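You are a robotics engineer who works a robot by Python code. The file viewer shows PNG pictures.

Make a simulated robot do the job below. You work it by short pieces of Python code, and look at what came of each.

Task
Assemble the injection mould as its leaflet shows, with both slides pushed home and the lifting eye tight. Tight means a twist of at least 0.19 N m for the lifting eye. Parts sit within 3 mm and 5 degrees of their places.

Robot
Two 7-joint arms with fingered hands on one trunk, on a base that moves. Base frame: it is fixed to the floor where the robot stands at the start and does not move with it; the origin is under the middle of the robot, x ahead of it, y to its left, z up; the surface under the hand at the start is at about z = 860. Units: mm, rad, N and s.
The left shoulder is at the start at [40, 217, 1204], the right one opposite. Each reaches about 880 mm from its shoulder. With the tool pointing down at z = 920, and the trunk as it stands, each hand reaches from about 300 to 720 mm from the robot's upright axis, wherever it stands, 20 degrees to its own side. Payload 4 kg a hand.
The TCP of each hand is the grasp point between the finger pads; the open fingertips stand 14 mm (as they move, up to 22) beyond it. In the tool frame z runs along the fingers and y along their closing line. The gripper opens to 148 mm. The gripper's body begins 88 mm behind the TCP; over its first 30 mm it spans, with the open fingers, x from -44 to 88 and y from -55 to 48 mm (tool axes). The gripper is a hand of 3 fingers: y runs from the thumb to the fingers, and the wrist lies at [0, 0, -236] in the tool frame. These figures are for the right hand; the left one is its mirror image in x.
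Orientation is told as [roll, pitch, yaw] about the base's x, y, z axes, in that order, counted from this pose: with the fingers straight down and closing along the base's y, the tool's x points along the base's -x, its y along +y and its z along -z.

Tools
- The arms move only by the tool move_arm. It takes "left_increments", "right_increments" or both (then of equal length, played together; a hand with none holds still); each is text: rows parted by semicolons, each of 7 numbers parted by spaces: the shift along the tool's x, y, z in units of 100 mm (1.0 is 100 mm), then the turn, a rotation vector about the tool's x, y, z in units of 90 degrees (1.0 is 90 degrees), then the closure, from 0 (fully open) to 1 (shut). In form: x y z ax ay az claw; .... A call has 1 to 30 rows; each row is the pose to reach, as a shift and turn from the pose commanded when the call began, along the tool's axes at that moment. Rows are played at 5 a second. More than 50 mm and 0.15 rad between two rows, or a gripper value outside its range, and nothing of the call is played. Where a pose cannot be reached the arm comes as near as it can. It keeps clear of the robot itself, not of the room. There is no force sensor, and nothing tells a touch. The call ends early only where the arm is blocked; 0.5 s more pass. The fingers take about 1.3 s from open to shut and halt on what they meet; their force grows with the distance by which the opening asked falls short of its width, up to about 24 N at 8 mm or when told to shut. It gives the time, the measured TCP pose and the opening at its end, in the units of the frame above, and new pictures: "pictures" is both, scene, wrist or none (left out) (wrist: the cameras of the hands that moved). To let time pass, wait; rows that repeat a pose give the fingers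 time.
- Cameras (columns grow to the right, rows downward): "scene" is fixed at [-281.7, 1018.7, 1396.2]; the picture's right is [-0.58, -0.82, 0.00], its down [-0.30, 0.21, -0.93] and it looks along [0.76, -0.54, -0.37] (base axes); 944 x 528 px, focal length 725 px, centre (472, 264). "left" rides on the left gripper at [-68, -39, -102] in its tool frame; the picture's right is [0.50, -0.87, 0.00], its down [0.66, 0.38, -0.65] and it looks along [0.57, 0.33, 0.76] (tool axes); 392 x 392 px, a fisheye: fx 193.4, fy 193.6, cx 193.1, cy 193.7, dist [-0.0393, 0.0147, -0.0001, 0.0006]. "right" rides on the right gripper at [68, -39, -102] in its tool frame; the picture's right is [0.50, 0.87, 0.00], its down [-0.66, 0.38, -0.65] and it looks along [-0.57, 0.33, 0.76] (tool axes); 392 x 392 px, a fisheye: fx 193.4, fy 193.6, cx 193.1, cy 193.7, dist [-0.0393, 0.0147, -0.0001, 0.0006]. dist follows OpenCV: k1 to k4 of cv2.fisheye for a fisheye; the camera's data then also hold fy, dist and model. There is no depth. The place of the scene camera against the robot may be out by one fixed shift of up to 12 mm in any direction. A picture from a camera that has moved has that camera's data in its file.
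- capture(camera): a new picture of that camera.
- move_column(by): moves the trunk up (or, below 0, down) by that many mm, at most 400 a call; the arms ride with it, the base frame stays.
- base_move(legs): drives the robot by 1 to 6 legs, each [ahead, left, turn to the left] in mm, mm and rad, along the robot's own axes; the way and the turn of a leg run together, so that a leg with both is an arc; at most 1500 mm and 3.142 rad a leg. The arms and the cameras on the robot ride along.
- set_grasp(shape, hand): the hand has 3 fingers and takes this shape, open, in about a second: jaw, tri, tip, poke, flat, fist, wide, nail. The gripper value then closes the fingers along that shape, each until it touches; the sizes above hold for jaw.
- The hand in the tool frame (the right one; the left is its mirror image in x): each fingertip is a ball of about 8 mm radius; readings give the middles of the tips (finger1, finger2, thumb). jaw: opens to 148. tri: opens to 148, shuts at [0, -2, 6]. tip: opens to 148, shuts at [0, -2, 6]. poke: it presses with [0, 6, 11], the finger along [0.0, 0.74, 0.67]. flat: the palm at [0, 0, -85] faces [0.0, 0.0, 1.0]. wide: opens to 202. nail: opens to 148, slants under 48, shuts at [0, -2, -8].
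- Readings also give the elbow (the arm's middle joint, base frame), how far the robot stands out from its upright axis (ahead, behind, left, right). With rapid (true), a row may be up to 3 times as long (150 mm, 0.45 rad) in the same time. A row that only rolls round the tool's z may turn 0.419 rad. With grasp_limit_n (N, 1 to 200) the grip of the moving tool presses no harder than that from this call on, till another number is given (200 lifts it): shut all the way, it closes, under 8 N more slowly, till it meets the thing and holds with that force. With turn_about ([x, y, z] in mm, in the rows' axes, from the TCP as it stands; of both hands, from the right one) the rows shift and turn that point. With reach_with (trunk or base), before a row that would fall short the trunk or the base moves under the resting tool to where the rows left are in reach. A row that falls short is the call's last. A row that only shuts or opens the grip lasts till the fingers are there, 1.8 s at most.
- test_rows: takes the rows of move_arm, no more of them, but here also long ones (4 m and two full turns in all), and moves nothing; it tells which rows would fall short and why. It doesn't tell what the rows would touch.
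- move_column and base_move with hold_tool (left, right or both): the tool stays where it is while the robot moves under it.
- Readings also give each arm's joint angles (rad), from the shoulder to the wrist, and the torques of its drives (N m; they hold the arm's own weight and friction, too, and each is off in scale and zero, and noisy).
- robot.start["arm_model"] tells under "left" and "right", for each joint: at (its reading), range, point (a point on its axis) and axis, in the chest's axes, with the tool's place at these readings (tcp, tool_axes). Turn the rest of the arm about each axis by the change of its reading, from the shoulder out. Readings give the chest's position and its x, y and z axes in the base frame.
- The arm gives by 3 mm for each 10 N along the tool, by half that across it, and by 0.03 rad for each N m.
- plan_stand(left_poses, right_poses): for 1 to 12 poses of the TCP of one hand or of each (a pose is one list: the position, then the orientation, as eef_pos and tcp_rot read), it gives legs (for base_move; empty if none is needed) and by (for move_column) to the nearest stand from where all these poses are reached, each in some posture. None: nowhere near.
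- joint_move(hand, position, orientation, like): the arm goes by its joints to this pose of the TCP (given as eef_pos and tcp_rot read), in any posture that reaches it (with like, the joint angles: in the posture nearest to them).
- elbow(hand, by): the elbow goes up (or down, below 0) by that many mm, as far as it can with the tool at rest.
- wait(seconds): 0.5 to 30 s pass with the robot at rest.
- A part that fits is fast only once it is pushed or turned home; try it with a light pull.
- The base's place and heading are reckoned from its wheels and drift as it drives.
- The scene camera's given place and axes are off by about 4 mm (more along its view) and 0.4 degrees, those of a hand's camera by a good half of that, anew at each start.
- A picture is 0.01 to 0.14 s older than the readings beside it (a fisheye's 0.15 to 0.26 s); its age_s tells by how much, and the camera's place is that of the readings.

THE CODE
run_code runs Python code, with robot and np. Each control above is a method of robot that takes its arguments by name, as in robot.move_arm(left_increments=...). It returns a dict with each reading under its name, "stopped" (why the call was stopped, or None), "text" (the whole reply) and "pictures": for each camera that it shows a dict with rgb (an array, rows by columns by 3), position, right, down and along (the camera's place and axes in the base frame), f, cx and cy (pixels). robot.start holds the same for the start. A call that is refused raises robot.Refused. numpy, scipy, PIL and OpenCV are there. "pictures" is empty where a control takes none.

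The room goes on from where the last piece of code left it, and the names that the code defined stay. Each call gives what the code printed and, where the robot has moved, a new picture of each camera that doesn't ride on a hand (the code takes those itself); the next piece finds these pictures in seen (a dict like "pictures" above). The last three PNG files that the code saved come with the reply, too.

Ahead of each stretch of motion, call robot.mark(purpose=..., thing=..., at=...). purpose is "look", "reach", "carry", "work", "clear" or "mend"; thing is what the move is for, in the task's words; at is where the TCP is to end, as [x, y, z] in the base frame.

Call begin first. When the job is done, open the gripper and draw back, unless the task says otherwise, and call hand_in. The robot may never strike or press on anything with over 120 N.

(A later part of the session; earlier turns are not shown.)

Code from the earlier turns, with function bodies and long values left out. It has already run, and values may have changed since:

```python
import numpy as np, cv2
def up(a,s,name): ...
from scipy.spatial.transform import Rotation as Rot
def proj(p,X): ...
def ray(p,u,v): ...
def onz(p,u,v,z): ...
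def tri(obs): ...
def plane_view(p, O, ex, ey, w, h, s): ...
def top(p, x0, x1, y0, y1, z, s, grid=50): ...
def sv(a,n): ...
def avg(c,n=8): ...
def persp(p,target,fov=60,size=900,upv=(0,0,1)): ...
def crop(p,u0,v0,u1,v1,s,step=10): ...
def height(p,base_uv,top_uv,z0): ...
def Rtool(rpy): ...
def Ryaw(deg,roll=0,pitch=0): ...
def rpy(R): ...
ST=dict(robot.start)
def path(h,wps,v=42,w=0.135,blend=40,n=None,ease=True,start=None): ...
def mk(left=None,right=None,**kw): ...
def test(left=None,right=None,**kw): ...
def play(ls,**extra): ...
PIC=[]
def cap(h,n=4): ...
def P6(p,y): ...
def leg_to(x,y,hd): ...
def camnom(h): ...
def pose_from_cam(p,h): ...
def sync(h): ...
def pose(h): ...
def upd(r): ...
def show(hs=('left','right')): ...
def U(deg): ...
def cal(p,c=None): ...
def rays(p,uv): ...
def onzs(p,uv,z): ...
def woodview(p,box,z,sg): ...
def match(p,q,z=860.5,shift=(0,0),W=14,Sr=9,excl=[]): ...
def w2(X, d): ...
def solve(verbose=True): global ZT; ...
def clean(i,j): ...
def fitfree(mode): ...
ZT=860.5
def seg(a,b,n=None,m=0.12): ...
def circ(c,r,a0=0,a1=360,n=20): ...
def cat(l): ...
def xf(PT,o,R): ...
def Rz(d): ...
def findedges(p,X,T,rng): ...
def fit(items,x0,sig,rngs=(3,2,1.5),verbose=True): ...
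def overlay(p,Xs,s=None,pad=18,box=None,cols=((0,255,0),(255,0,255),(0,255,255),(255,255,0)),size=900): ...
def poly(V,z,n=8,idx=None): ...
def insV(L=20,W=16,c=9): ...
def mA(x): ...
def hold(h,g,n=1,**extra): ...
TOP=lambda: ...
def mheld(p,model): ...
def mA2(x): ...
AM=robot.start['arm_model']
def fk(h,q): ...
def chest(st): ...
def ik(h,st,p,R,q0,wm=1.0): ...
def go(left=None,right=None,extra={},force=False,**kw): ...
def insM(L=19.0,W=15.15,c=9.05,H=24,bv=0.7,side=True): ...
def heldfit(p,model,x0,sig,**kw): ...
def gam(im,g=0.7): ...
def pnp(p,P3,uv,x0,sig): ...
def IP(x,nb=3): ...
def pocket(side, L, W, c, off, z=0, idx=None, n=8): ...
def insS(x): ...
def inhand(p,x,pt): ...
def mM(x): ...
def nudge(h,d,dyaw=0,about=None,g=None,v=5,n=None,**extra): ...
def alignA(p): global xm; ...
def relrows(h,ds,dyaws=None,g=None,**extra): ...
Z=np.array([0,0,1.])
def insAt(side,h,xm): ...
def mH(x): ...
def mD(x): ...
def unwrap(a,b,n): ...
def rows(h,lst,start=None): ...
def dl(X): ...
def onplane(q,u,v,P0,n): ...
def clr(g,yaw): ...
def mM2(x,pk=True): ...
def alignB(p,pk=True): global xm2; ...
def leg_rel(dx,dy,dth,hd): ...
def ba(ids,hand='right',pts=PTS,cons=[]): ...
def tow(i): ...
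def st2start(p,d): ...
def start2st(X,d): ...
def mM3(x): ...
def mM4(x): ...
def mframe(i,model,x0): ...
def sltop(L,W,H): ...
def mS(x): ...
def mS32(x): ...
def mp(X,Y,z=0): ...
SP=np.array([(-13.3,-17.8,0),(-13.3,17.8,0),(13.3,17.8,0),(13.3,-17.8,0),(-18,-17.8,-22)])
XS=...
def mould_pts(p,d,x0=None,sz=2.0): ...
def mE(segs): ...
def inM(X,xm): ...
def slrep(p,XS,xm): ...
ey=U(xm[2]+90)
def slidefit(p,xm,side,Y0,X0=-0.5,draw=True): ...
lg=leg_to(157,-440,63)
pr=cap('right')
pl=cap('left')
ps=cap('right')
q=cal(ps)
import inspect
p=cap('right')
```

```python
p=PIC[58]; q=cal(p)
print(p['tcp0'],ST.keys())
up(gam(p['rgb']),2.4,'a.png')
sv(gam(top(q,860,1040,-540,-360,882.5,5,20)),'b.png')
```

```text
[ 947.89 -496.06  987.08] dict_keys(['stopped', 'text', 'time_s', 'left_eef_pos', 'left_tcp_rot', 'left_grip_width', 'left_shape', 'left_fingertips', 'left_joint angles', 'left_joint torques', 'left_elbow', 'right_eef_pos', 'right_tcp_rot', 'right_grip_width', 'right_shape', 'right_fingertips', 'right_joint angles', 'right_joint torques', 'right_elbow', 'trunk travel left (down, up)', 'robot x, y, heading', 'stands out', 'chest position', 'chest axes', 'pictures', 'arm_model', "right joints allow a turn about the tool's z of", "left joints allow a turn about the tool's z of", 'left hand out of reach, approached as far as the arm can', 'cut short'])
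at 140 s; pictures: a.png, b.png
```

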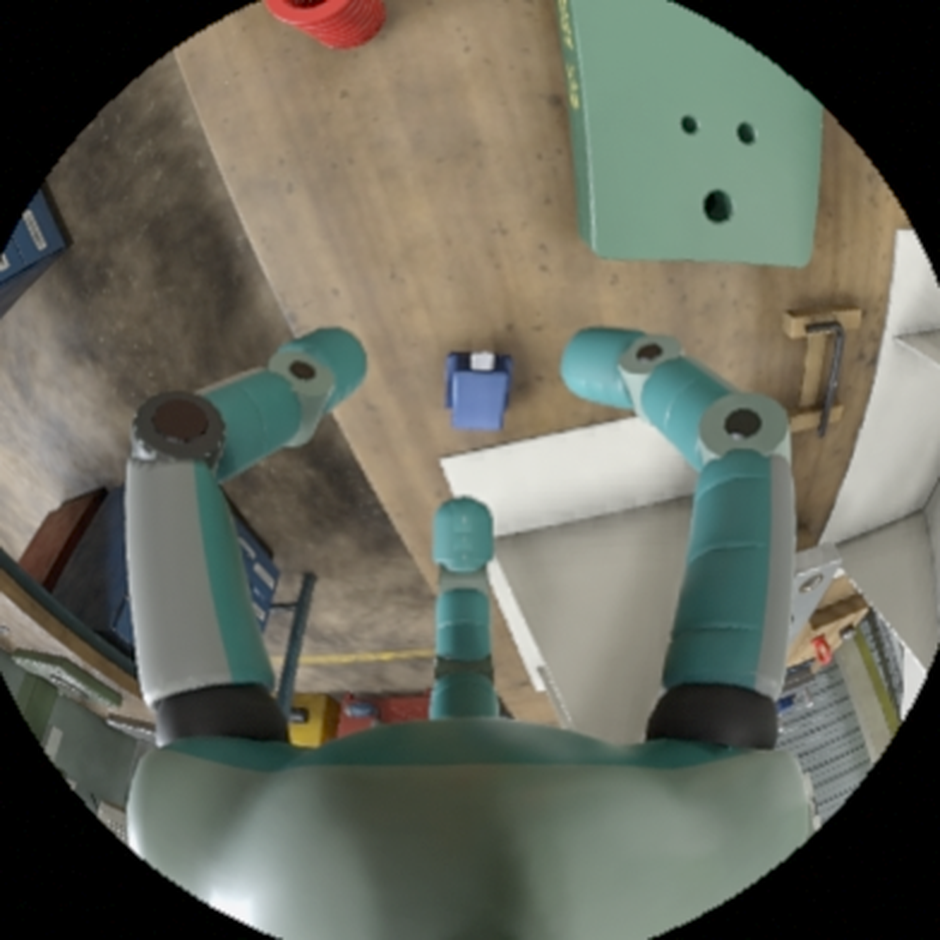

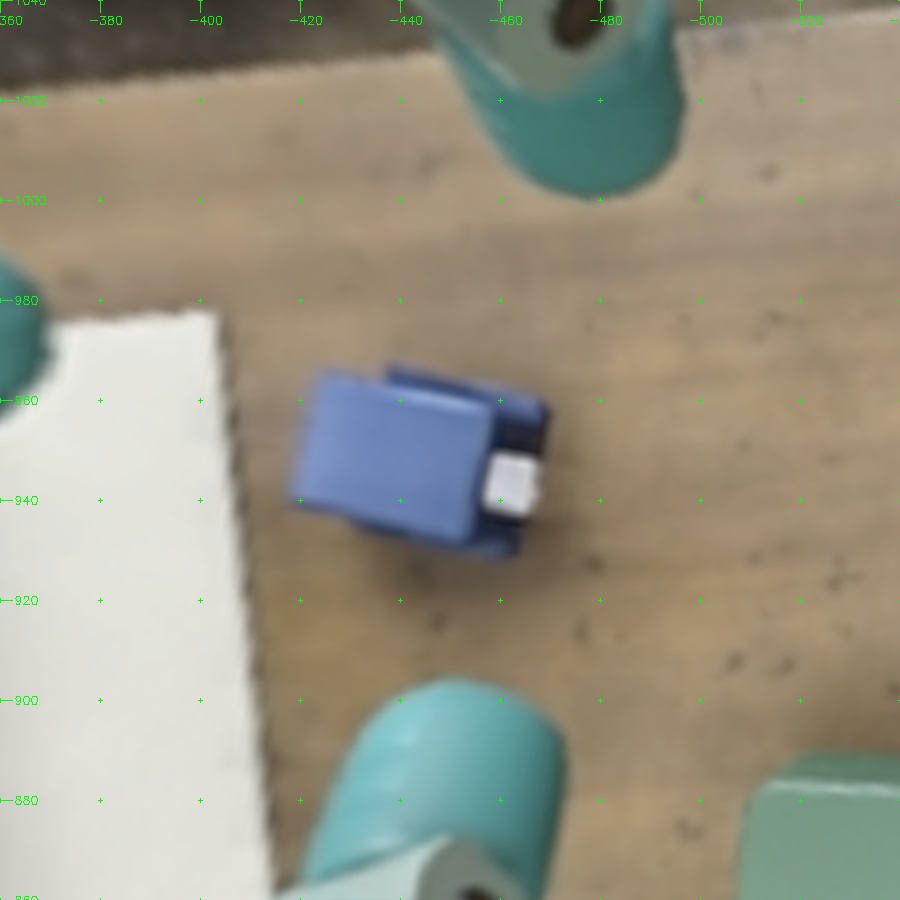

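```python
p=PIC[58]; q=cal(p)
xs=fit([(q,mS)],[948.5,-438,168,17.9,13.5,22.6,18],[3,3,4,0.5,0.5,0.5,0.5],rngs=(4,3,2,1.5))
sv(gam(overlay(q,[mS(xs)[0]],size=700)),'a.png')
for i in range(50,59):
    pp=PIC[i]; print(i,pp['hand'],pp.get('tcp'),pp.get('base'))
ims=[gam(PIC[i]['rgb']) for i in (54,55,56) if PIC[i]['rgb'].shape[0]==392]
up(np.hstack(ims),1.6,'b.png')
sv(gam(crop(q,170,170,392,392,4.2,20)),'c.png')
```

```text
fit [ 948.99 -438.64  168.37   18.31   13.67   22.46   17.2 ] n 41 med|r| px 0.15
50 right [629.81  44.05 883.83] (51.6, 268.7, 0.058)
51 right [472.65 220.94 945.06] (51.6, 268.7, 0.058)
52 right [469.83 220.13 932.14] (51.6, 268.7, 0.058)
53 right [466.79 254.14 928.01] (51.6, 268.6, 0.058)
54 right [463.23 275.6  930.01] (51.6, 268.6, 0.058)
55 right [ 510.33 -166.77 1170.99] (152.6, -447.9, 1.044)
56 left [ -25.62   38.91 1242.03] (152.6, -447.9, 1.044)
57 right [ 947.89 -496.06  987.08] (152.6, -447.8, 1.044)
58 right [ 947.89 -496.06  987.08] (152.6, -447.8, 1.044)
at 140 s; pictures: a.png, b.png, c.png
```

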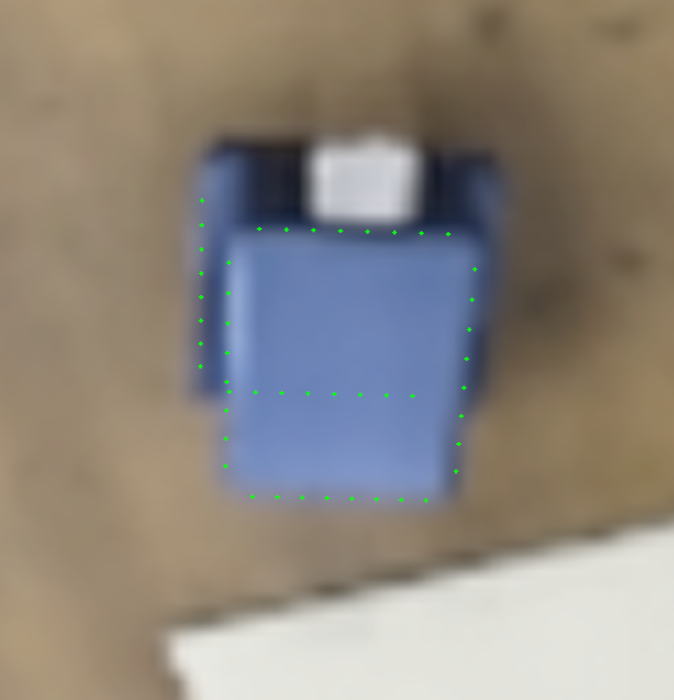

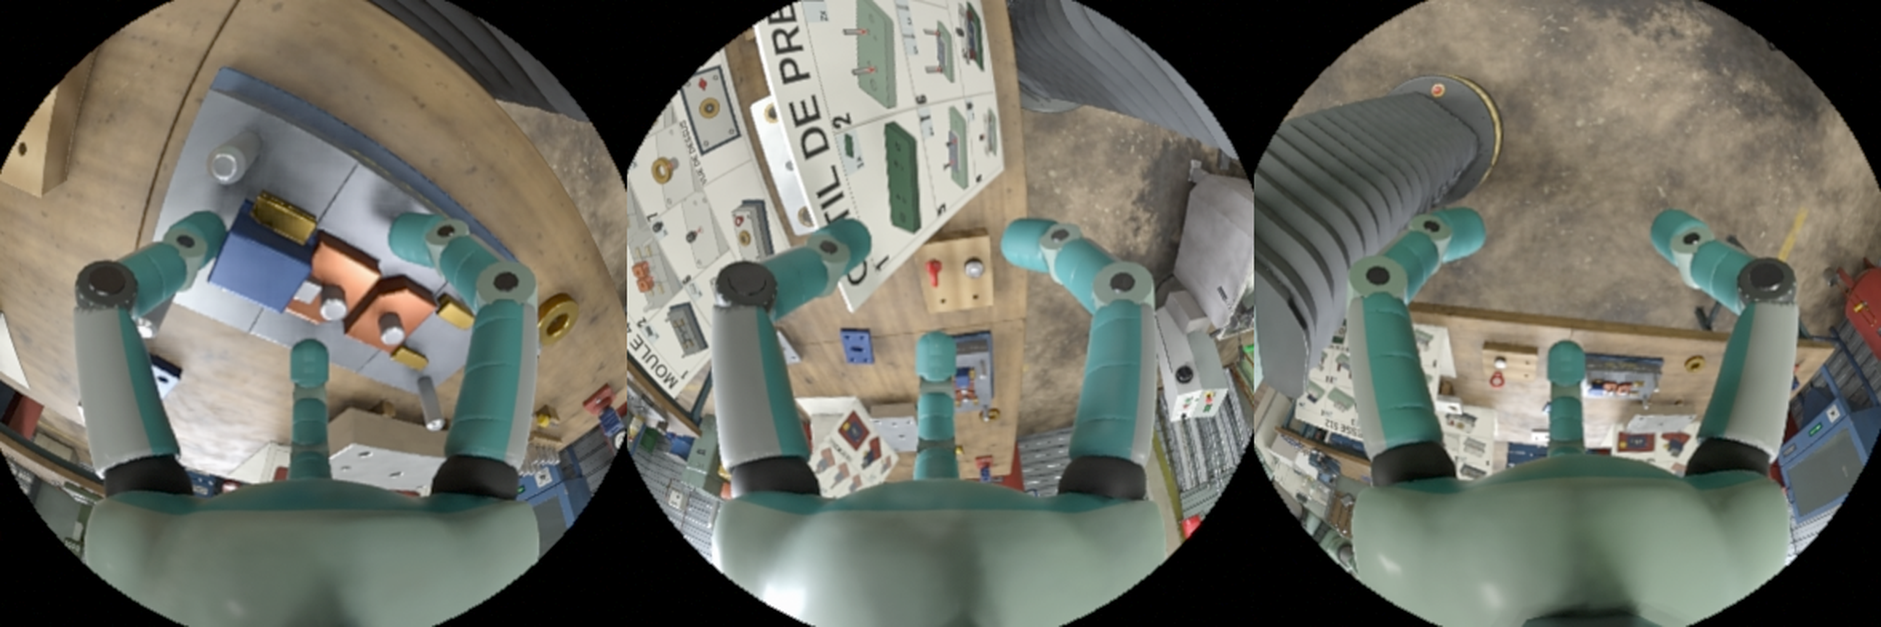

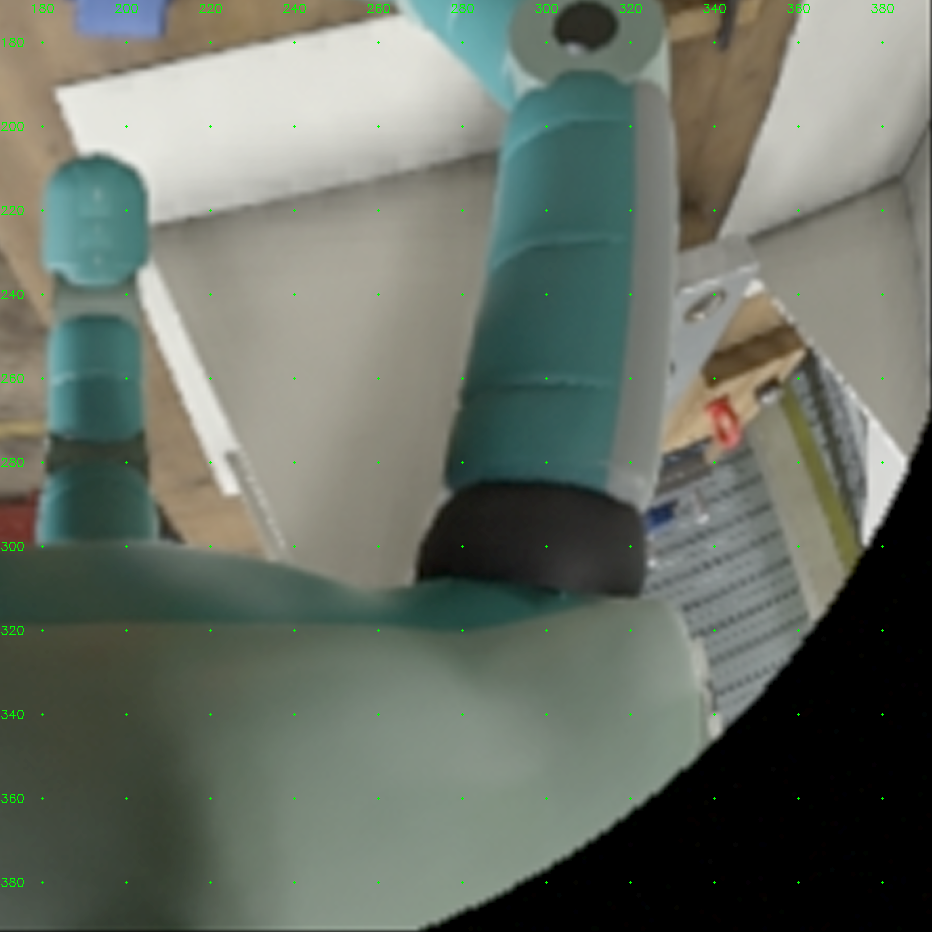

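```python
sc=avg('scene',10)
sv(gam(sc['rgb']),'a.png')
pr,Rr=pose('right')
print(proj(sc,np.array([pr,pr+[0,0,236],[945,-392,1122],[795,-408,860]])))
u,v=proj(sc,np.array([pr+[0,0,200]]))[0]
sv(gam(crop(sc,u-70,v-60,u+70,v+100,6,10)),'b.png')
```

```text
[[675.19 144.57]
 [684.97  50.87]
 [653.58  95.84]
 [695.   211.31]]
at 140 s; pictures: a.png, b.png
```

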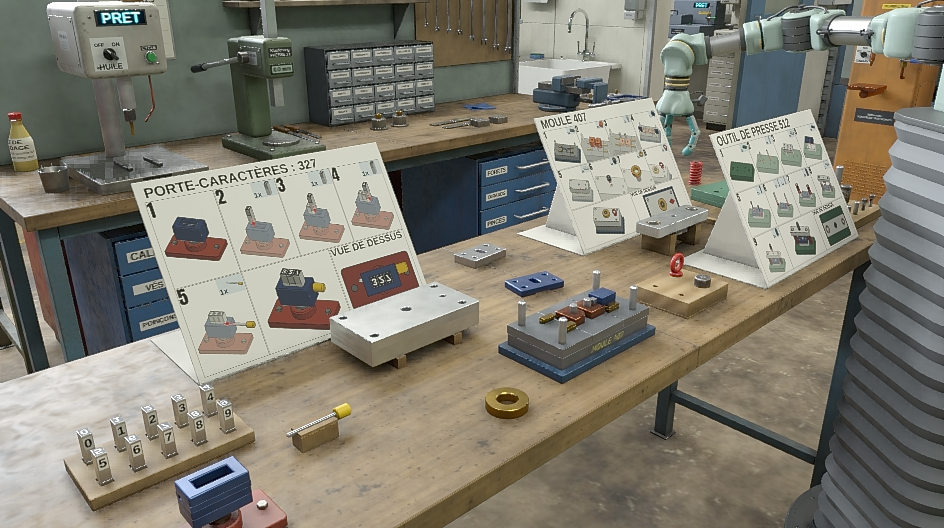

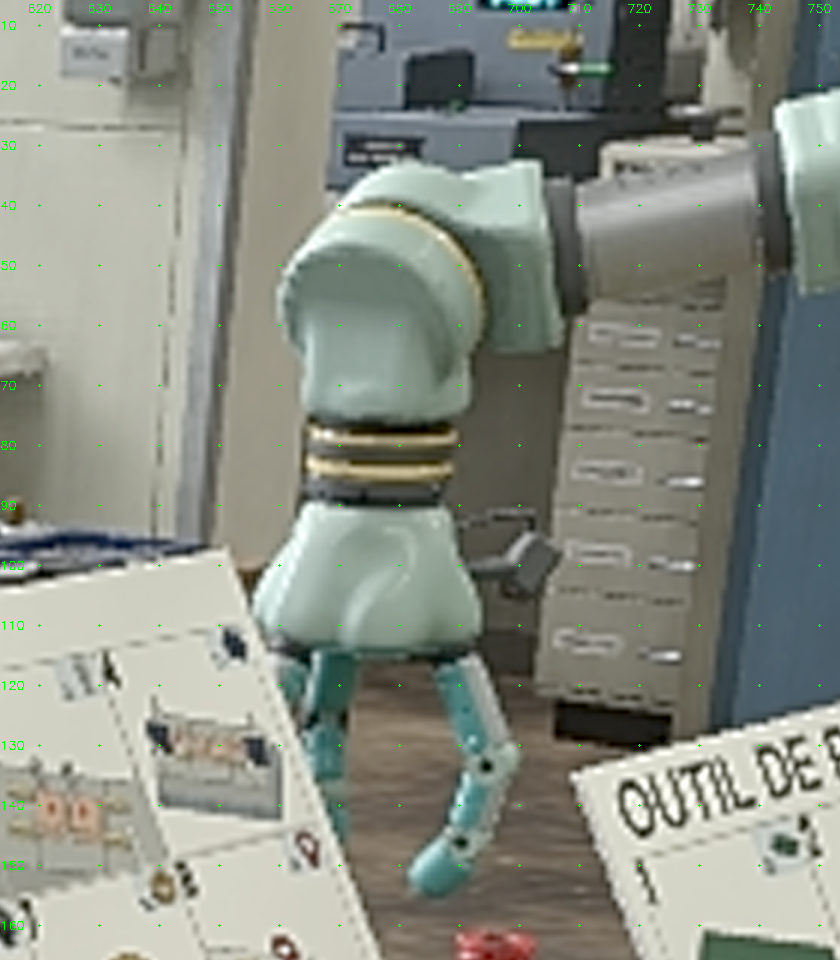

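```python
def lean(hd,deg,R): return Rot.from_rotvec(np.radians(deg)*U(hd+90)).as_matrix()@R
EDGE=np.array([[795,-414,860],[945,-398,1122.]])
def clr(p,R):
    es=EDGE[0]+np.linspace(0,1,80)[:,None]*(EDGE[1]-EDGE[0]); a=-R[:,2]; best=1e9
    for h0,h1,r in((88,120,50),(120,135,42),(135,180,34),(180,290,48)):
        d=es-p; h=d@a; rad=np.linalg.norm(d-h[:,None]*a,axis=1)
        dd=np.hypot(np.maximum(0,np.maximum(h0-h,h-h1)),np.maximum(0,rad-r)); best=min(best,dd.min())
    return best
S2=np.array([xs[0],xs[1],ZT]); hn=xs[2]+90
Rv=Ryaw(hn-210); Rl=lean(hn,8,Rv)
wp=[(S2+U(hn)*32+[0,0,75],Rl,0.62),(S2+U(hn)*9+[0,0,50],Rl,0.62,25)]
l=path('right',wp)
print([round(clr(a,b)) for a,b,c in l], clr(S2+U(hn)*4+[0,0,22],Rl), clr(S2+U(hn)*32+[0,0,22],Rv))
robot.mark(purpose='reach',thing='second slide',at=(S2+[0,0,23]).tolist())
go(right=wp)
p=cap('right'); q=cal(p)
xs2=fit([(q,mS)],[*xs[:3],17.9,13.5,22.6,18],[3,3,4,0.5,0.5,0.5,0.5],rngs=(4,3,2,1.5))
sv(gam(overlay(q,[mS(xs2)[0]],size=700,pad=40)),'a.png')
sc=avg('scene',6); sv(gam(crop(sc,600,60,740,200,5,10)),'b.png')
```

```text
[45, 41, 34, 29, 26] 23.93796247827578 23.31334039078999
right [ 946.04 -447.67  909.48] read [ 946.5 -448.1  909.3] rpy [ 4.03 -7.01 48.3 ] w 56.6 
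  tips [[31.1, 17.4, 4.7], [-31.0, 17.9, 5.8], [-0.1, -36.7, 6.0]] r [35.64 35.8  36.7 ] 
  q [1.34, 1.35, -1.87, 1.0, -1.52, 1.18, 0.98] tq [8.13, 4.2, 5.32, -2.63, -0.12, -0.06, 0.04] elb [717.7, -611.3, 1262.2]
t 142.0 base [152.6, -447.9, 1.044] chest [157.0, -444.8, 1294.6] stopped None
pic 59 right
fit [ 948.23 -440.07  166.85   17.76   12.45   22.42   17.25] n 37 med|r| px 0.16
at 142 s; pictures: scene, a.png, b.png
```

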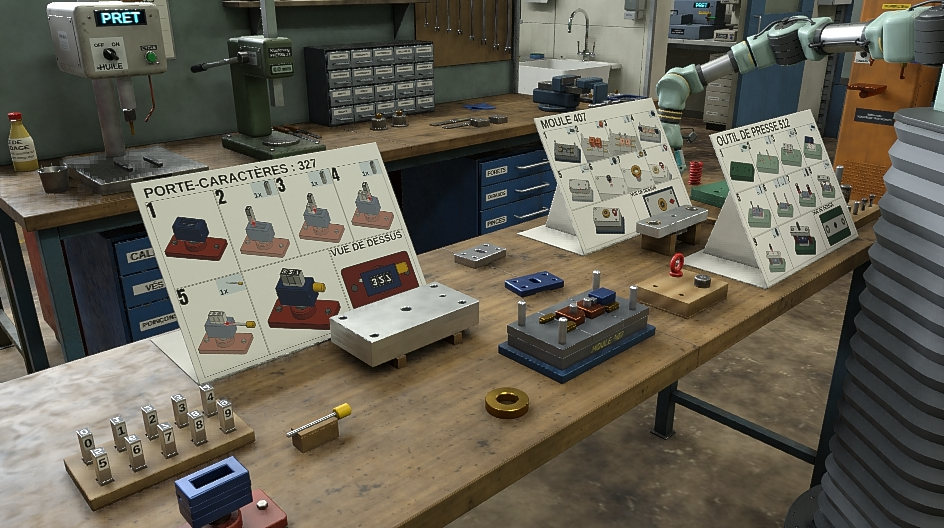

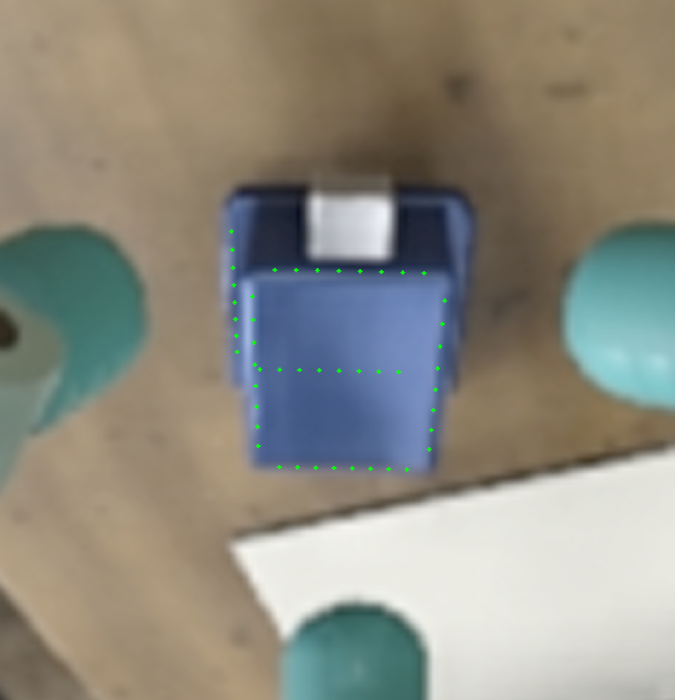

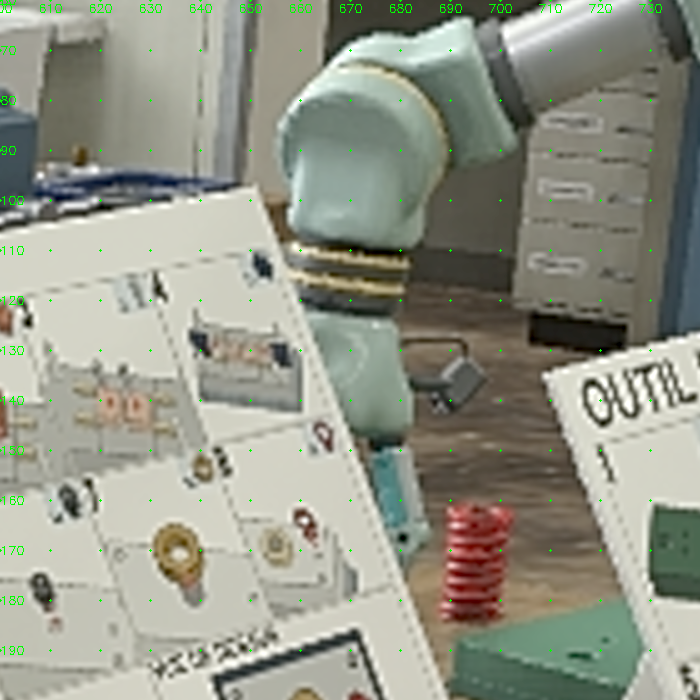

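```python
S2=np.array([948.4,-439.8,ZT]); hn=257.5
Rv=Ryaw(hn-210); Rl=lean(hn,8,Rv)
robot.mark(purpose='work',thing='second slide (draw it clear of the leaflet)',at=(S2+U(hn)*38+[0,0,21.5]).tolist())
wp=[(S2+U(hn)*4+[0,0,33],Rl,0.62,12),(S2+U(hn)*5+[0,0,22.5],lean(hn,7.5,Rv),0.62,8),(S2+U(hn)*38+[0,0,21.5],Rv,0.62,7)]
l=path('right',wp,blend=5)
print([round(clr(a,b)) for a,b,c in l])
go(right=wp,blend=5)
p=cap('right'); q=cal(p)
c0=S2+U(hn)*28
xs2=fit([(q,mS)],[c0[0],c0[1],hn-90,17.9,13.3,22.4,18],[3,3,4,0.3,0.3,0.3,0.3],rngs=(5,4,3,2,1.5))
sv(gam(overlay(q,[mS(xs2)[0]],size=800,pad=60)),'a.png')
```

```text
[25, 24, 24, 25, 26, 28, 29, 30, 30]
right [ 939.08 -477.49  881.43] read [ 940.4 -476.9  881.6] rpy [ 0.26 -0.22 47.37] w 57.5 
  tips [[31.1, 17.4, 4.7], [-31.5, 18.7, 6.6], [-0.1, -36.7, 6.0]] r [35.64 36.63 36.7 ] 
  q [1.29, 1.3, -1.91, 0.94, -1.57, 1.22, 1.0] tq [8.36, 5.6, 3.92, -3.23, -0.31, 0.23, -0.05] elb [716.3, -595.5, 1250.5]
t 144.1 base [152.6, -447.8, 1.044] chest [156.9, -444.5, 1294.6] stopped None
pic 60 right
fit [ 942.64 -465.88  169.52   17.98   12.55   22.35   17.56] n 39 med|r| px 0.21
at 144 s; pictures: scene, a.png
```

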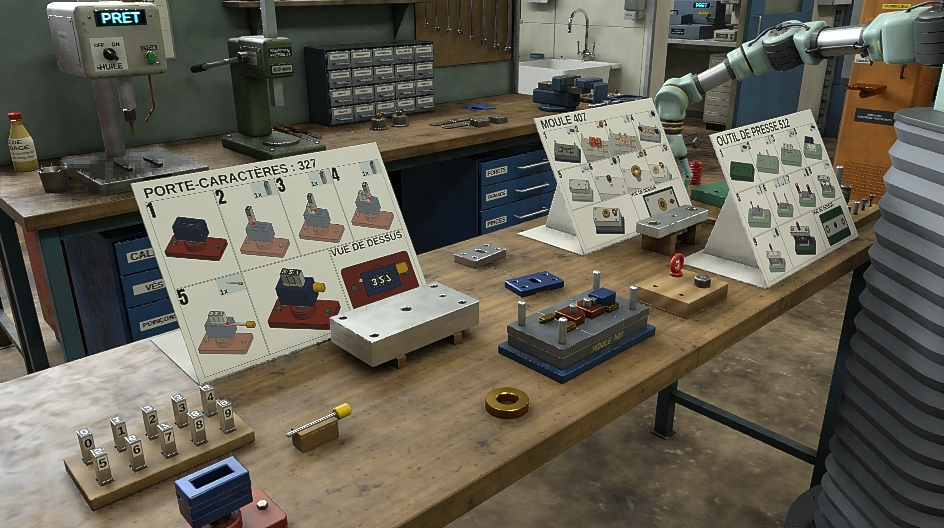

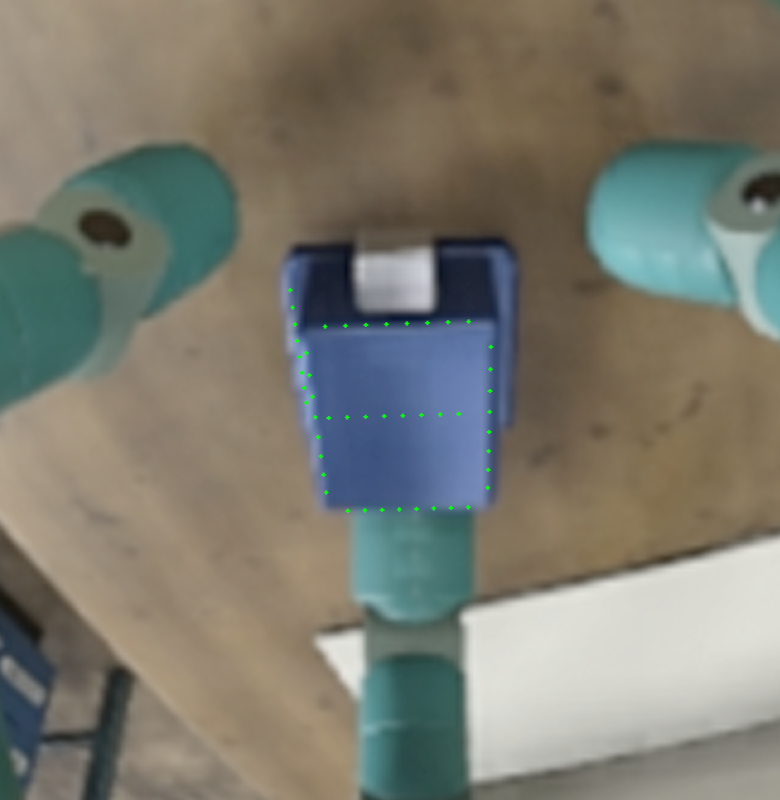

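```python
print(p['tcp0'],pose('right')[0])
S2=np.array([xs2[0],xs2[1],ZT]); hn=xs2[2]+90
off=pose('right')[0]-p['tcp0']; off[2]=0
Rv=Ryaw(hn-210); tgt=S2+off*0.5+[0,0,23.3]
print(clr(tgt,Rv))
robot.mark(purpose='reach',thing='second slide',at=tgt.tolist())
go(right=[(tgt,Rv,0.66,6)])
hold('right',1.0,10,grasp_limit_n=18)
p=cap('right'); q=cal(p)
xs3=fit([(q,mS)],[*xs2[:3],17.9,13.0,22.4,18],[3,3,4,0.3,0.3,0.3,0.3],rngs=(4,3,2,1.5))
print(p['tcp0'])
sv(gam(overlay(q,[mS(xs3)[0]],size=800,pad=60)),'a.png')
```

```text
[ 939.07 -477.52  881.41] [ 939.08 -477.49  881.43]
19.23104706943144
right [ 940.99 -465.91  884.81] read [ 942.8 -466.9  886.9] rpy [-0.21  0.04 49.48] w 50.6 
  tips [[29.8, 17.0, 6.2], [-30.4, 16.4, 5.8], [-0.1, -34.3, 6.2]] r [34.31 34.54 34.3 ] 
  q [1.31, 1.28, -1.91, 0.92, -1.59, 1.24, 0.97] tq [9.59, 5.27, 4.59, -2.79, -0.09, 0.05, 0.01] elb [719.1, -585.2, 1250.8]
t 145.5 base [152.6, -447.9, 1.044] chest [157.0, -444.6, 1294.6] stopped None
right [ 941.56 -465.87  884.36] read [ 942.8 -466.4  886.6] rpy [-0.22 -0.01 49.4 ] w 27.8 
  tips [[18.1, 10.6, 5.1], [-11.8, 7.1, 4.4], [-0.1, -23.1, 5.6]] r [20.98 13.77 23.1 ] 
  q [1.31, 1.27, -1.91, 0.91, -1.59, 1.24, 0.97] tq [9.53, 5.47, 4.44, -2.81, -0.19, 0.11, 0.02] elb [721.1, -584.5, 1249.6]
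t 148.8 base [152.6, -447.9, 1.044] chest [157.1, -444.5, 1294.6] stopped None
pic 61 right
fit [ 941.07 -464.34  168.87   17.91   12.65   22.36   17.37] n 19 med|r| px 0.25
[ 941.56 -465.87  884.36]
at 149 s; pictures: scene, a.png
```

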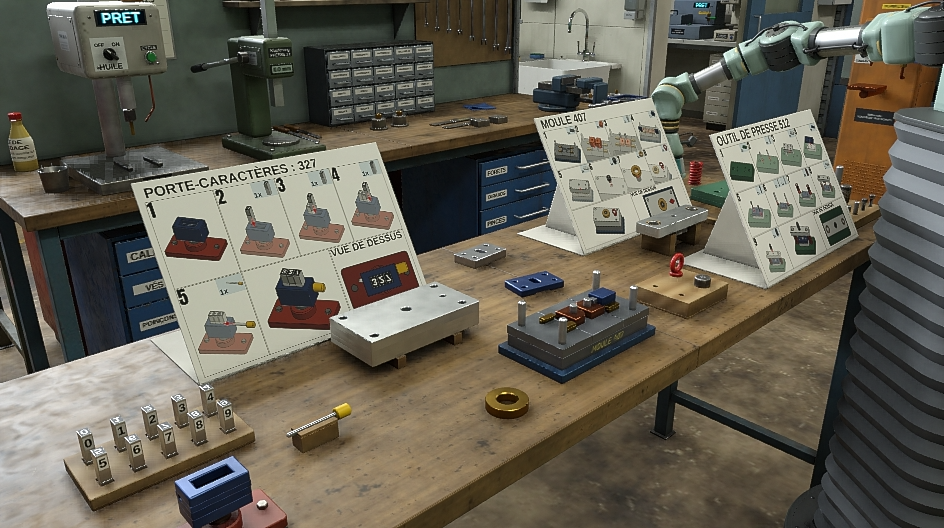

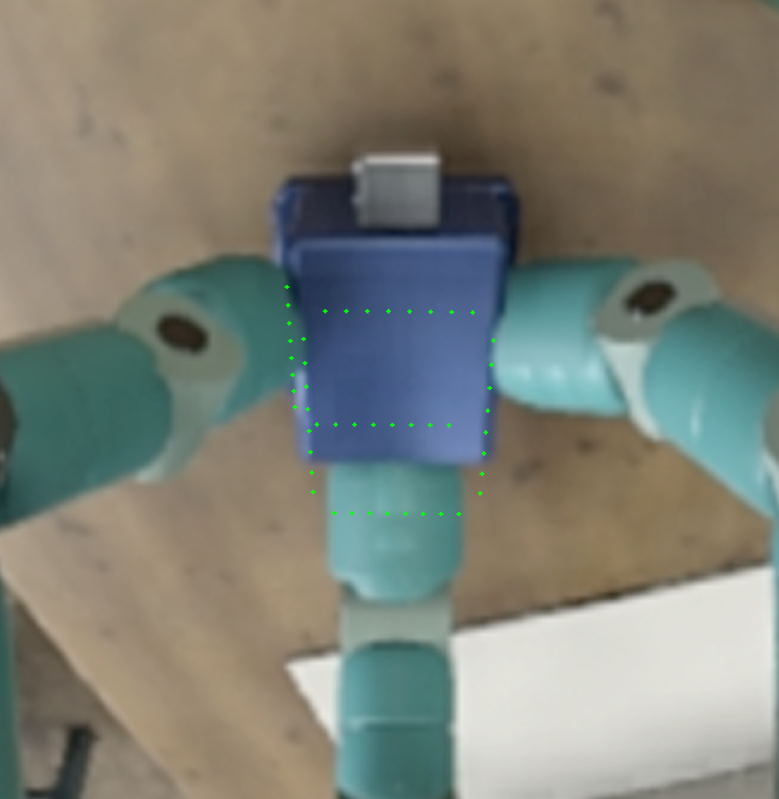

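```python
c0=p['tcp0']+U(hn)*12
def mS6(x):
    R=Rz(x[2])@Rot.from_rotvec(np.radians([x[4],x[5],0])).as_matrix()
    return xf(cat([poly([(-13,-17.9),(13,-17.9),(13,17.9),(-13,17.9)],0,idx=[0,2]),seg([-17,17.9,-22.3],[-7,17.9,-22.3],4),seg([7,17.9,-22.3],[17,17.9,-22.3],4),seg([13,-17.9,0],[13,-8,0],3),seg([-13,-17.9,0],[-13,-8,0],3)]),[x[0],x[1],x[3]],R)
x6=fit([(q,mS6)],[c0[0],c0[1],hn-90,ZT+22.3,0,0],[3,3,4,2,5,3],rngs=(5,4,3,2,1.5))
print(Rz(-hn+90)@(np.array([x6[0],x6[1],x6[3]])-p['tcp0']))
sv(gam(overlay(q,[mS6(x6)[0]],size=900,pad=25)),'a.png')
print(SP, XS if 'XS' in globals() else None)
```

```text
fit [ 940.12 -475.34  170.1   883.67   -1.09   -0.4 ] n 30 med|r| px 0.07
[-0.31  9.57 -0.69]
[[-13.3 -17.8   0. ]
 [-13.3  17.8   0. ]
 [ 13.3  17.8   0. ]
 [ 13.3 -17.8   0. ]
 [-18.  -17.8 -22. ]] [ 0.84  3.24 -0.56 -0.64 -1.99  1.48]
at 149 s; pictures: a.png
```

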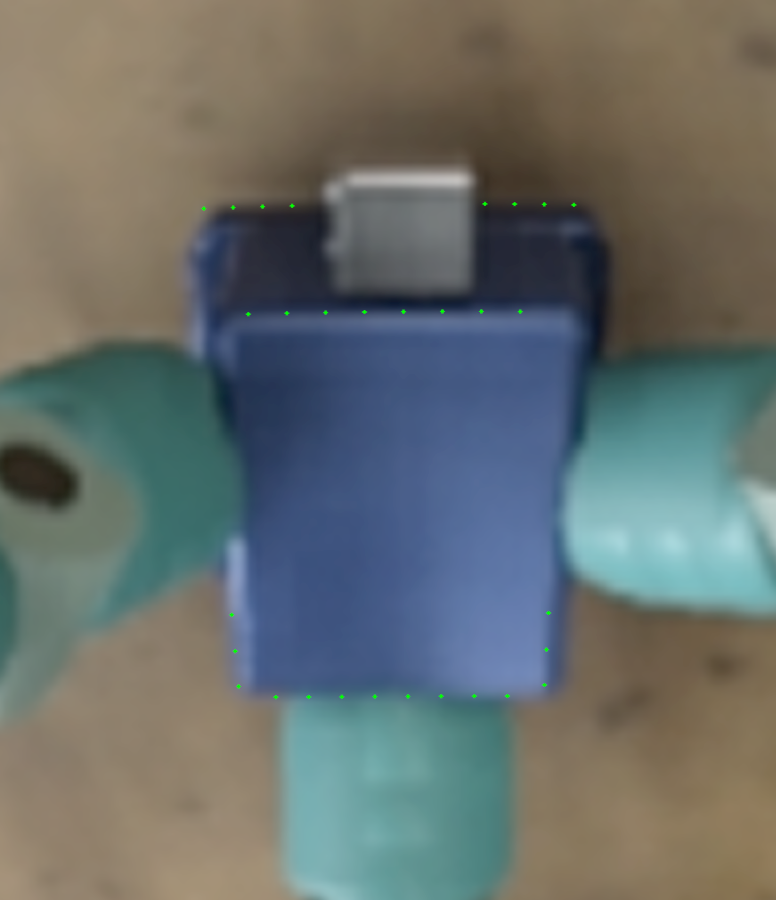

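```python
q0=np.array(ST['right_joint angles']); print(np.array(AM['right']['range']).round(2).tolist(), ST['stands out'], ST['trunk travel left (down, up)'])
POS={'slide':((445,392,930),67),'push':((451,329,927),67),'plate':((599,513,910),96),'plateup':((599,513,1000),96),'place':((433,297,940),96),
 'bush':((449,13,905),60),'bushin':((454,299,990),60),'ring':((375,500,878),90),'eye':((502,11,925),60),'eyein':((461,235,990),60)}
def bd(x,y): return (338-0.1*(y-153)-x)*np.cos(np.radians(5.8))
for (y,hd,z) in [(270,35,1295),(270,25,1295),(270,35,1250),(330,25,1295),(330,25,1250),(330,25,1204),(380,20,1295),(380,20,1250),(430,8,1204),(430,8,1295),(300,30,1295),(300,30,1250)]:
    x=338-0.1*(y-153)-270; out=[]
    for k,(P,yw) in POS.items():
        qq,e,mg,j,pts=ik('right',(x,y,hd,z),P,Ryaw(yw),np.array([1.0,1.2,-1.7,1.5,-1.6,1.3,1.2]))
        out.append('%s %s%.2f/%d'%(k,'!%.0f '%e if e>2 else '',mg,j))
    print((round(x),y,hd,z),' | '.join(out))
```

```text
[[-1.15, 2.97], [-0.4, 2.57], [-2.57, 2.57], [0.03, 2.51], [-2.86, 2.86], [-2.86, 2.86], [-3.0, 3.0]] [443.0, 276.0, 591.0, 756.0] [-465.0, 40.0]
(56, 270, 35, 1295) slide 0.42/4 | push 0.28/4 | plate 0.68/3 | plateup 0.74/3 | place 0.14/4 | bush 0.11/4 | bushin 0.14/4 | ring 0.49/5 | eye 0.24/4 | eyein 0.04/4
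(56, 270, 25, 1295) slide 0.53/5 | push 0.41/4 | plate 0.41/2 | plateup 0.46/2 | place 0.27/4 | bush 0.16/4 | bushin 0.28/4 | ring 0.41/2 | eye 0.31/4 | eyein 0.18/4
(56, 270, 35, 1250) slide 0.37/4 | push 0.22/4 | plate 0.69/3 | plateup 0.75/2 | place 0.08/4 | bush 0.03/4 | bushin 0.12/4 | ring 0.56/5 | eye 0.18/4 | eyein 0.02/4
(50, 330, 25, 1295) slide 0.42/4 | push 0.30/4 | plate 0.60/2 | plateup 0.64/2 | place 0.17/4 | bush 0.26/4 | bushin 0.18/4 | ring 0.46/5 | eye 0.40/4 | eyein 0.12/4
(50, 330, 25, 1250) slide 0.37/4 | push 0.24/4 | plate 0.63/2 | plateup 0.66/2 | place 0.12/4 | bush 0.19/4 | bushin 0.16/4 | ring 0.53/5 | eye 0.34/4 | eyein 0.09/4
(50, 330, 25, 1204) slide 0.34/4 | push 0.21/4 | plate 0.65/2 | plateup 0.66/2 | place 0.09/4 | bush 0.14/4 | bushin 0.15/4 | ring 0.53/4 | eye 0.31/4 | eyein 0.09/4
(45, 380, 20, 1295) slide 0.39/4 | push 0.30/4 | plate 0.62/2 | plateup 0.66/2 | place 0.18/4 | bush 0.39/4 | bushin 0.19/4 | ring 0.42/5 | eye 0.53/4 | eyein 0.16/4
(45, 380, 20, 1250) slide 0.34/4 | push 0.24/4 | plate 0.64/2 | plateup 0.67/2 | place 0.12/4 | bush 0.32/4 | bushin 0.17/4 | ring 0.50/4 | eye 0.48/4 | eyein 0.13/4
(40, 430, 8, 1204) slide 0.40/4 | push 0.33/4 | plate 0.49/2 | plateup 0.49/2 | place 0.23/4 | bush 0.49/4 | bushin 0.30/4 | ring 0.47/4 | eye 0.68/4 | eyein 0.30/4
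(40, 430, 8, 1295) slide 0.48/4 | push 0.41/4 | plate 0.45/2 | plateup 0.49/2 | place 0.30/4 | bush 0.59/4 | bushin 0.33/4 | ring 0.45/5 | eye 0.74/5 | eyein 0.32/4
(53, 300, 30, 1295) slide 0.42/4 | push 0.28/4 | plate 0.65/2 | plateup 0.69/2 | place 0.15/4 | bush 0.18/4 | bushin 0.16/4 | ring 0.47/5 | eye 0.31/4 | eyein 0.08/4
(53, 300, 30, 1250) slide 0.37/4 | push 0.23/4 | plate 0.67/2 | plateup 0.70/2 | place 0.10/4 | bush 0.11/4 | bushin 0.13/4 | ring 0.55/5 | eye 0.26/4 | eyein 0.05/4
at 149 s; pictures: none, as the robot has not moved
```

```python
ql=np.array(ST['left_joint angles'])
def leftpts(st):
    o,C=chest(st); a,B,pts=fk('left',ql); return o+np.vstack([pts[[1,3,5]],a])@C.T
for st in [(-20,290,35,1295),(0,300,30,1295),(-10,330,25,1295),(0,340,22,1295),(10,360,18,1295),(25,425,8,1295)]:
    out=[]
    for k,(P,yw) in POS.items():
        qq,e,mg,j,pts=ik('right',st,P,Ryaw(yw),np.array([1.0,1.2,-1.7,1.5,-1.6,1.3,1.2]))
        out.append('%s %s%.2f/%d'%(k,'!%.0f '%e if e>2 else '',mg,j))
    print(st,' | '.join(out))
    L=leftpts(st); print('   left uv',proj(sc,L).round().tolist(),'col uv',proj(sc,np.array([[st[0]+0.58*160,st[1]+0.82*160,z] for z in (900,1000,1100,1200)])).round().tolist())
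print(proj(sc,np.array([[454,299,950],[410,190,900],[449,13,900]])))
print(leftpts((0,0,0,1295)))
```

```text
(-20, 290, 35, 1295) slide 0.57/5 | push 0.45/4 | plate 0.68/2 | plateup 0.70/3 | place 0.32/4 | bush 0.36/4 | bushin 0.34/4 | ring 0.57/5 | eye 0.52/4 | eyein 0.27/4
   left uv [[1006.0, 149.0], [1665.0, -757.0], [478.0, -237.0], [475.0, 269.0]] col uv [[739.0, 478.0], [753.0, 397.0], [768.0, 307.0], [784.0, 208.0]]
(0, 300, 30, 1295) slide 0.56/5 | push 0.44/4 | plate 0.59/2 | plateup 0.64/2 | place 0.31/4 | bush 0.34/4 | bushin 0.33/4 | ring 0.56/5 | eye 0.49/4 | eyein 0.26/4
   left uv [[929.0, 142.0], [1151.0, -610.0], [395.0, -209.0], [408.0, 239.0]] col uv [[718.0, 471.0], [730.0, 391.0], [743.0, 302.0], [758.0, 204.0]]
(-10, 330, 25, 1295) slide 0.58/5 | push 0.49/4 | plate 0.51/2 | plateup 0.57/2 | place 0.36/4 | bush 0.45/4 | bushin 0.38/4 | ring 0.57/5 | eye 0.61/4 | eyein 0.33/4
   left uv [[888.0, 146.0], [890.0, -608.0], [327.0, -202.0], [352.0, 230.0]] col uv [[707.0, 487.0], [719.0, 405.0], [733.0, 314.0], [748.0, 213.0]]
(0, 340, 22, 1295) slide 0.57/5 | push 0.48/4 | plate 0.48/2 | plateup 0.54/2 | place 0.35/4 | bush 0.45/4 | bushin 0.37/4 | ring 0.56/5 | eye 0.61/4 | eyein 0.32/4
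   left uv [[845.0, 143.0], [701.0, -546.0], [295.0, -191.0], [325.0, 217.0]] col uv [[693.0, 485.0], [705.0, 403.0], [717.0, 313.0], [731.0, 212.0]]
(10, 360, 18, 1295) slide 0.56/5 | push 0.47/4 | plate 0.45/2 | plateup 0.50/2 | place 0.34/4 | bush 0.48/4 | bushin 0.37/4 | ring 0.54/5 | eye 0.64/4 | eyein 0.33/4
   left uv [[789.0, 140.0], [496.0, -493.0], [254.0, -179.0], [288.0, 203.0]] col uv [[673.0, 487.0], [683.0, 405.0], [695.0, 314.0], [708.0, 213.0]]
(25, 425, 8, 1295) slide 0.54/4 | push 0.47/4 | plate 0.40/2 | plateup 0.44/2 | place 0.36/4 | bush 0.64/4 | bushin 0.39/4 | ring 0.49/5 | eye 0.76/5 | eyein 0.38/4
   left uv [[658.0, 139.0], [121.0, -412.0], [168.0, -161.0], [212.0, 180.0]] col uv [[619.0, 504.0], [626.0, 420.0], [635.0, 326.0], [645.0, 222.0]]
[[580.05 290.17]
 [648.04 312.23]
 [700.38 279.5 ]]
[[  42.49  215.3  1296.4 ]
 [  73.24  509.69 1512.36]
 [ 327.28  397.32 1481.85]
 [ 327.98  398.52 1246.14]]
at 149 s; pictures: none, as the robot has not moved
```

```python
P,R=pose('right')
robot.mark(purpose='carry',thing='second slide',at=[445,392,945])
go(right=[(P+[0,-3,14],R,1.0,7),(P+[-4,-28,70],R,1.0,25)],blend=8)
p=cap('right'); q=cal(p)
c0=p['tcp0']+U(hn)*9.6
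x7=fit([(q,mS6)],[c0[0],c0[1],hn-90,c0[2]-0.7,0,0],[3,3,4,2,5,3],rngs=(4,3,2,1.5))
print(Rz(-hn+90)@(np.array([x7[0],x7[1],x7[3]])-p['tcp0']))
sv(gam(overlay(q,[mS6(x7)[0]],size=800,pad=40)),'a.png')
```

```text
right [ 938.15 -491.23  954.42] read [ 938.1 -492.   953.5] rpy [-0.14  0.32 49.4 ] w 28.0 
  tips [[18.6, 10.4, 4.8], [-11.5, 5.6, 4.3], [-0.1, -23.1, 5.6]] r [21.31 12.79 23.1 ] 
  q [1.51, 1.43, -1.9, 1.08, -1.81, 1.46, 0.96] tq [8.53, 1.32, 5.8, -2.48, -0.23, 0.11, -0.03] elb [710.5, -633.0, 1280.7]
t 150.6 base [152.6, -447.8, 1.044] chest [157.4, -444.7, 1294.6] stopped None
pic 62 right
fit [ 934.98 -500.97  169.87  953.2    -2.78    0.59] n 30 med|r| px 0.14
[ 1.35 10.15 -1.22]
at 151 s; pictures: scene, a.png
```

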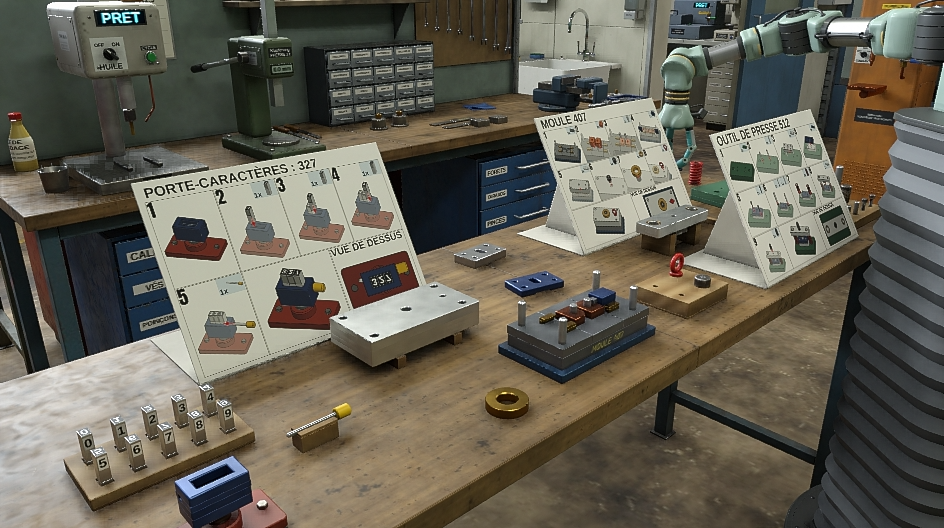

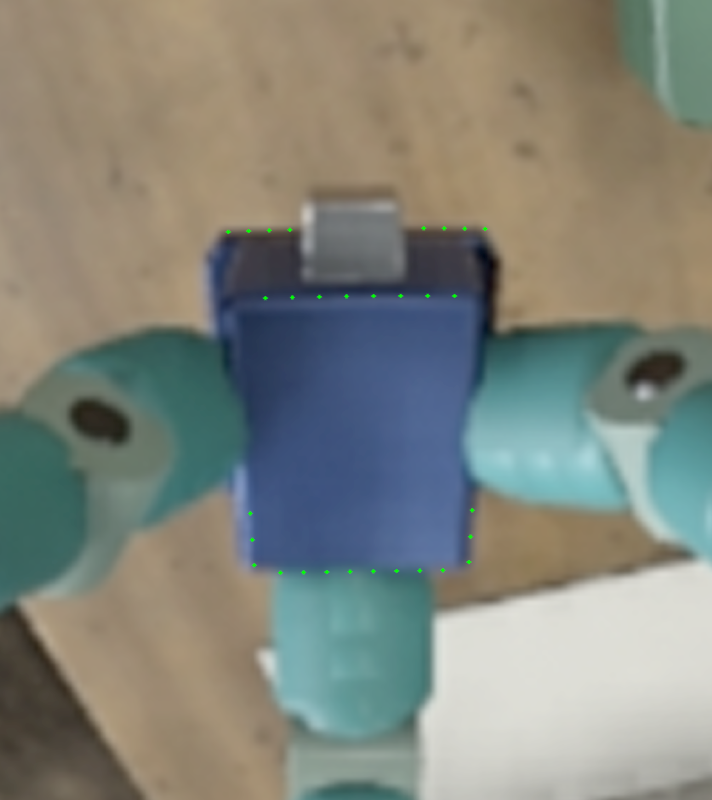

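```python
wp=[((905,-495,1100),Ryaw(52),1.0),((800,-460,1185),Ryaw(60),1.0),((570,-260,1185),Ryaw(90),1.0),((492,-140,1110),Ryaw(102),1.0)]
l=path('right',wp,blend=70); print(len(l),min(clr(a,b) for a,b,c in l))
qq=np.array(ST['right_joint angles'])
for a,b,c in l[::2]:
    qq,e,mg,j,pts=ik('right',(152.6,-447.8,59.8,1295),a,b,qq); print(a.round(),qq.round(2),round(e,1),round(mg,2),j)
test(right=wp,blend=70)
```

```text
20 41.486375127854515
[ 933. -492.  976.] [ 1.57  1.45 -1.89  1.12 -1.89  1.54  0.95] 0.0 0.68 3
[ 914. -493. 1054.] [ 1.74  1.54 -1.77  1.29 -2.16  1.88  0.87] 0.0 0.7 5
[ 876. -485. 1120.] [ 1.84  1.59 -1.63  1.48 -2.39  2.22  0.77] 0.0 0.47 5
[ 818. -463. 1166.] [ 1.9   1.6  -1.54  1.71 -2.52  2.51  0.72] 0.0 0.34 5
[ 757. -422. 1185.] [ 1.96  1.54 -1.55  1.91 -2.45  2.56  0.84] 0.0 0.3 6
[ 696. -369. 1185.] [ 1.89  1.42 -1.48  2.07 -2.27  2.44  1.09] 0.0 0.42 6
[ 634. -316. 1185.] [ 1.8   1.24 -1.39  2.17 -2.16  2.36  1.29] 0.0 0.35 4
[ 578. -262. 1178.] [ 1.73  1.02 -1.34  2.19 -2.12  2.3   1.43] 0.0 0.32 4
[ 533. -203. 1149.] [ 1.64  0.81 -1.35  2.13 -2.17  2.22  1.5 ] 0.0 0.38 4
[ 499. -151. 1117.] [ 1.58  0.64 -1.39  2.02 -2.23  2.15  1.49] 0.0 0.49 4
[20] every row is in reach
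right fingertips at the last pose, as now bent (base frame): [[485.0, -164.0, 1104.0], [484.0, -134.0, 1105.0], [514.0, -139.0, 1105.0]]
at 151 s; pictures: scene
```

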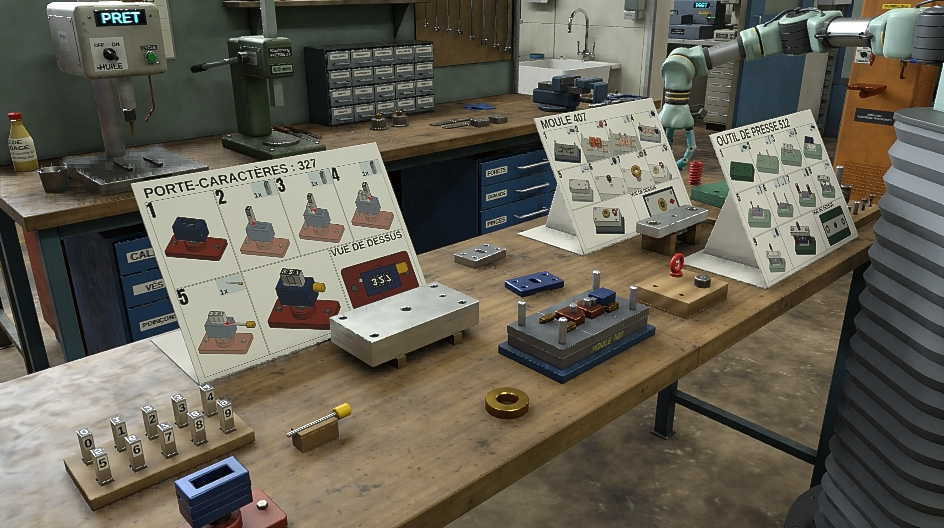

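```python
r=go(right=wp,blend=70)
t=np.array(ST['right_fingertips']); rr=np.hypot(t[:,0],t[:,1])
if not r['stopped'] and rr[0]>18 and rr[2]>19:
    leg=leg_to(-10,330,25); print(leg)
    r=upd(robot.base_move(legs=[leg])); show(); print(r['text'][:300])
    p=cap('right'); up(gam(p['rgb']),2.4,'a.png')
```

```text
right [ 492.33 -142.02 1110.01] read [ 491.7 -143.4 1111.8] rpy [  0.03  -0.08 101.89] w 27.7 
  tips [[19.2, 9.8, 5.0], [-10.2, 6.4, 4.5], [-0.1, -23.1, 5.6]] r [21.56 12.04 23.1 ] 
  q [1.64, 0.63, -1.48, 2.02, -2.15, 2.04, 1.56] tq [16.79, -0.24, 7.15, -1.16, -0.01, 0.06, -0.03] elb [684.6, -347.3, 1319.2]
t 156.1 base [152.6, -447.8, 1.044] chest [157.0, -443.6, 1295.5] stopped None
[410.7910526092525, 694.5904930926597, -0.6076676870014177]
left [  94.04  830.79 1242.78] read [  94.7  830.7 1241.8] rpy [  -0.13   -0.03 -169.49] w 80.4 
  tips [[-42.3, 24.1, 5.8], [42.1, 24.5, 6.3], [0.0, -48.0, 6.0]] r [48.68 48.71 48.  ] 
  q [-0.0, 2.19, 0.16, 2.08, -1.47, 1.68, 1.29] tq [5.0, 11.67, 4.83, -3.15, -0.13, 0.1, 0.0] elb [-185.5, 812.9, 1509.5]
right [ 429.89  397.79 1111.29] read [ 429.6  398.3 1111.6] rpy [ 0.05 -0.13 69.45] w 28.4 
  tips [[19.2, 9.8, 5.0], [-10.2, 6.4, 4.5], [-0.1, -23.1, 5.6]] r [21.56 12.04 23.1 ] 
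  q [1.64, 0.62, -1.48, 2.02, -2.15, 2.04, 1.55] tq [16.31, 0.09, 7.25, -1.78, -0.09, 0.05, -0.05] elb [481.1, 119.9, 1322.2]
t 161.2 base [-15.1, 323.7, 0.466] chest [-14.1, 328.2, 1294.7] stopped None
time_s: 161.2
left_eef_pos: [94.7, 830.7, 1241.8]
left_tcp_rot: [-0.001, -0.001, -2.959]
left_grip_width: 80.4
left_shape: jaw
left_fingertips: [[-42.3, 24.1, 5.8], [42.1, 24.5, 6.3], [0.0, -48.0, 6.0]]
left_joint angles: [-0.003, 2.187, 0.161, 2.08, -1.47, 1.676, 1.286]
left_joint torques: [5.0, 11
pic 63 right
at 161 s; pictures: scene, a.png
```

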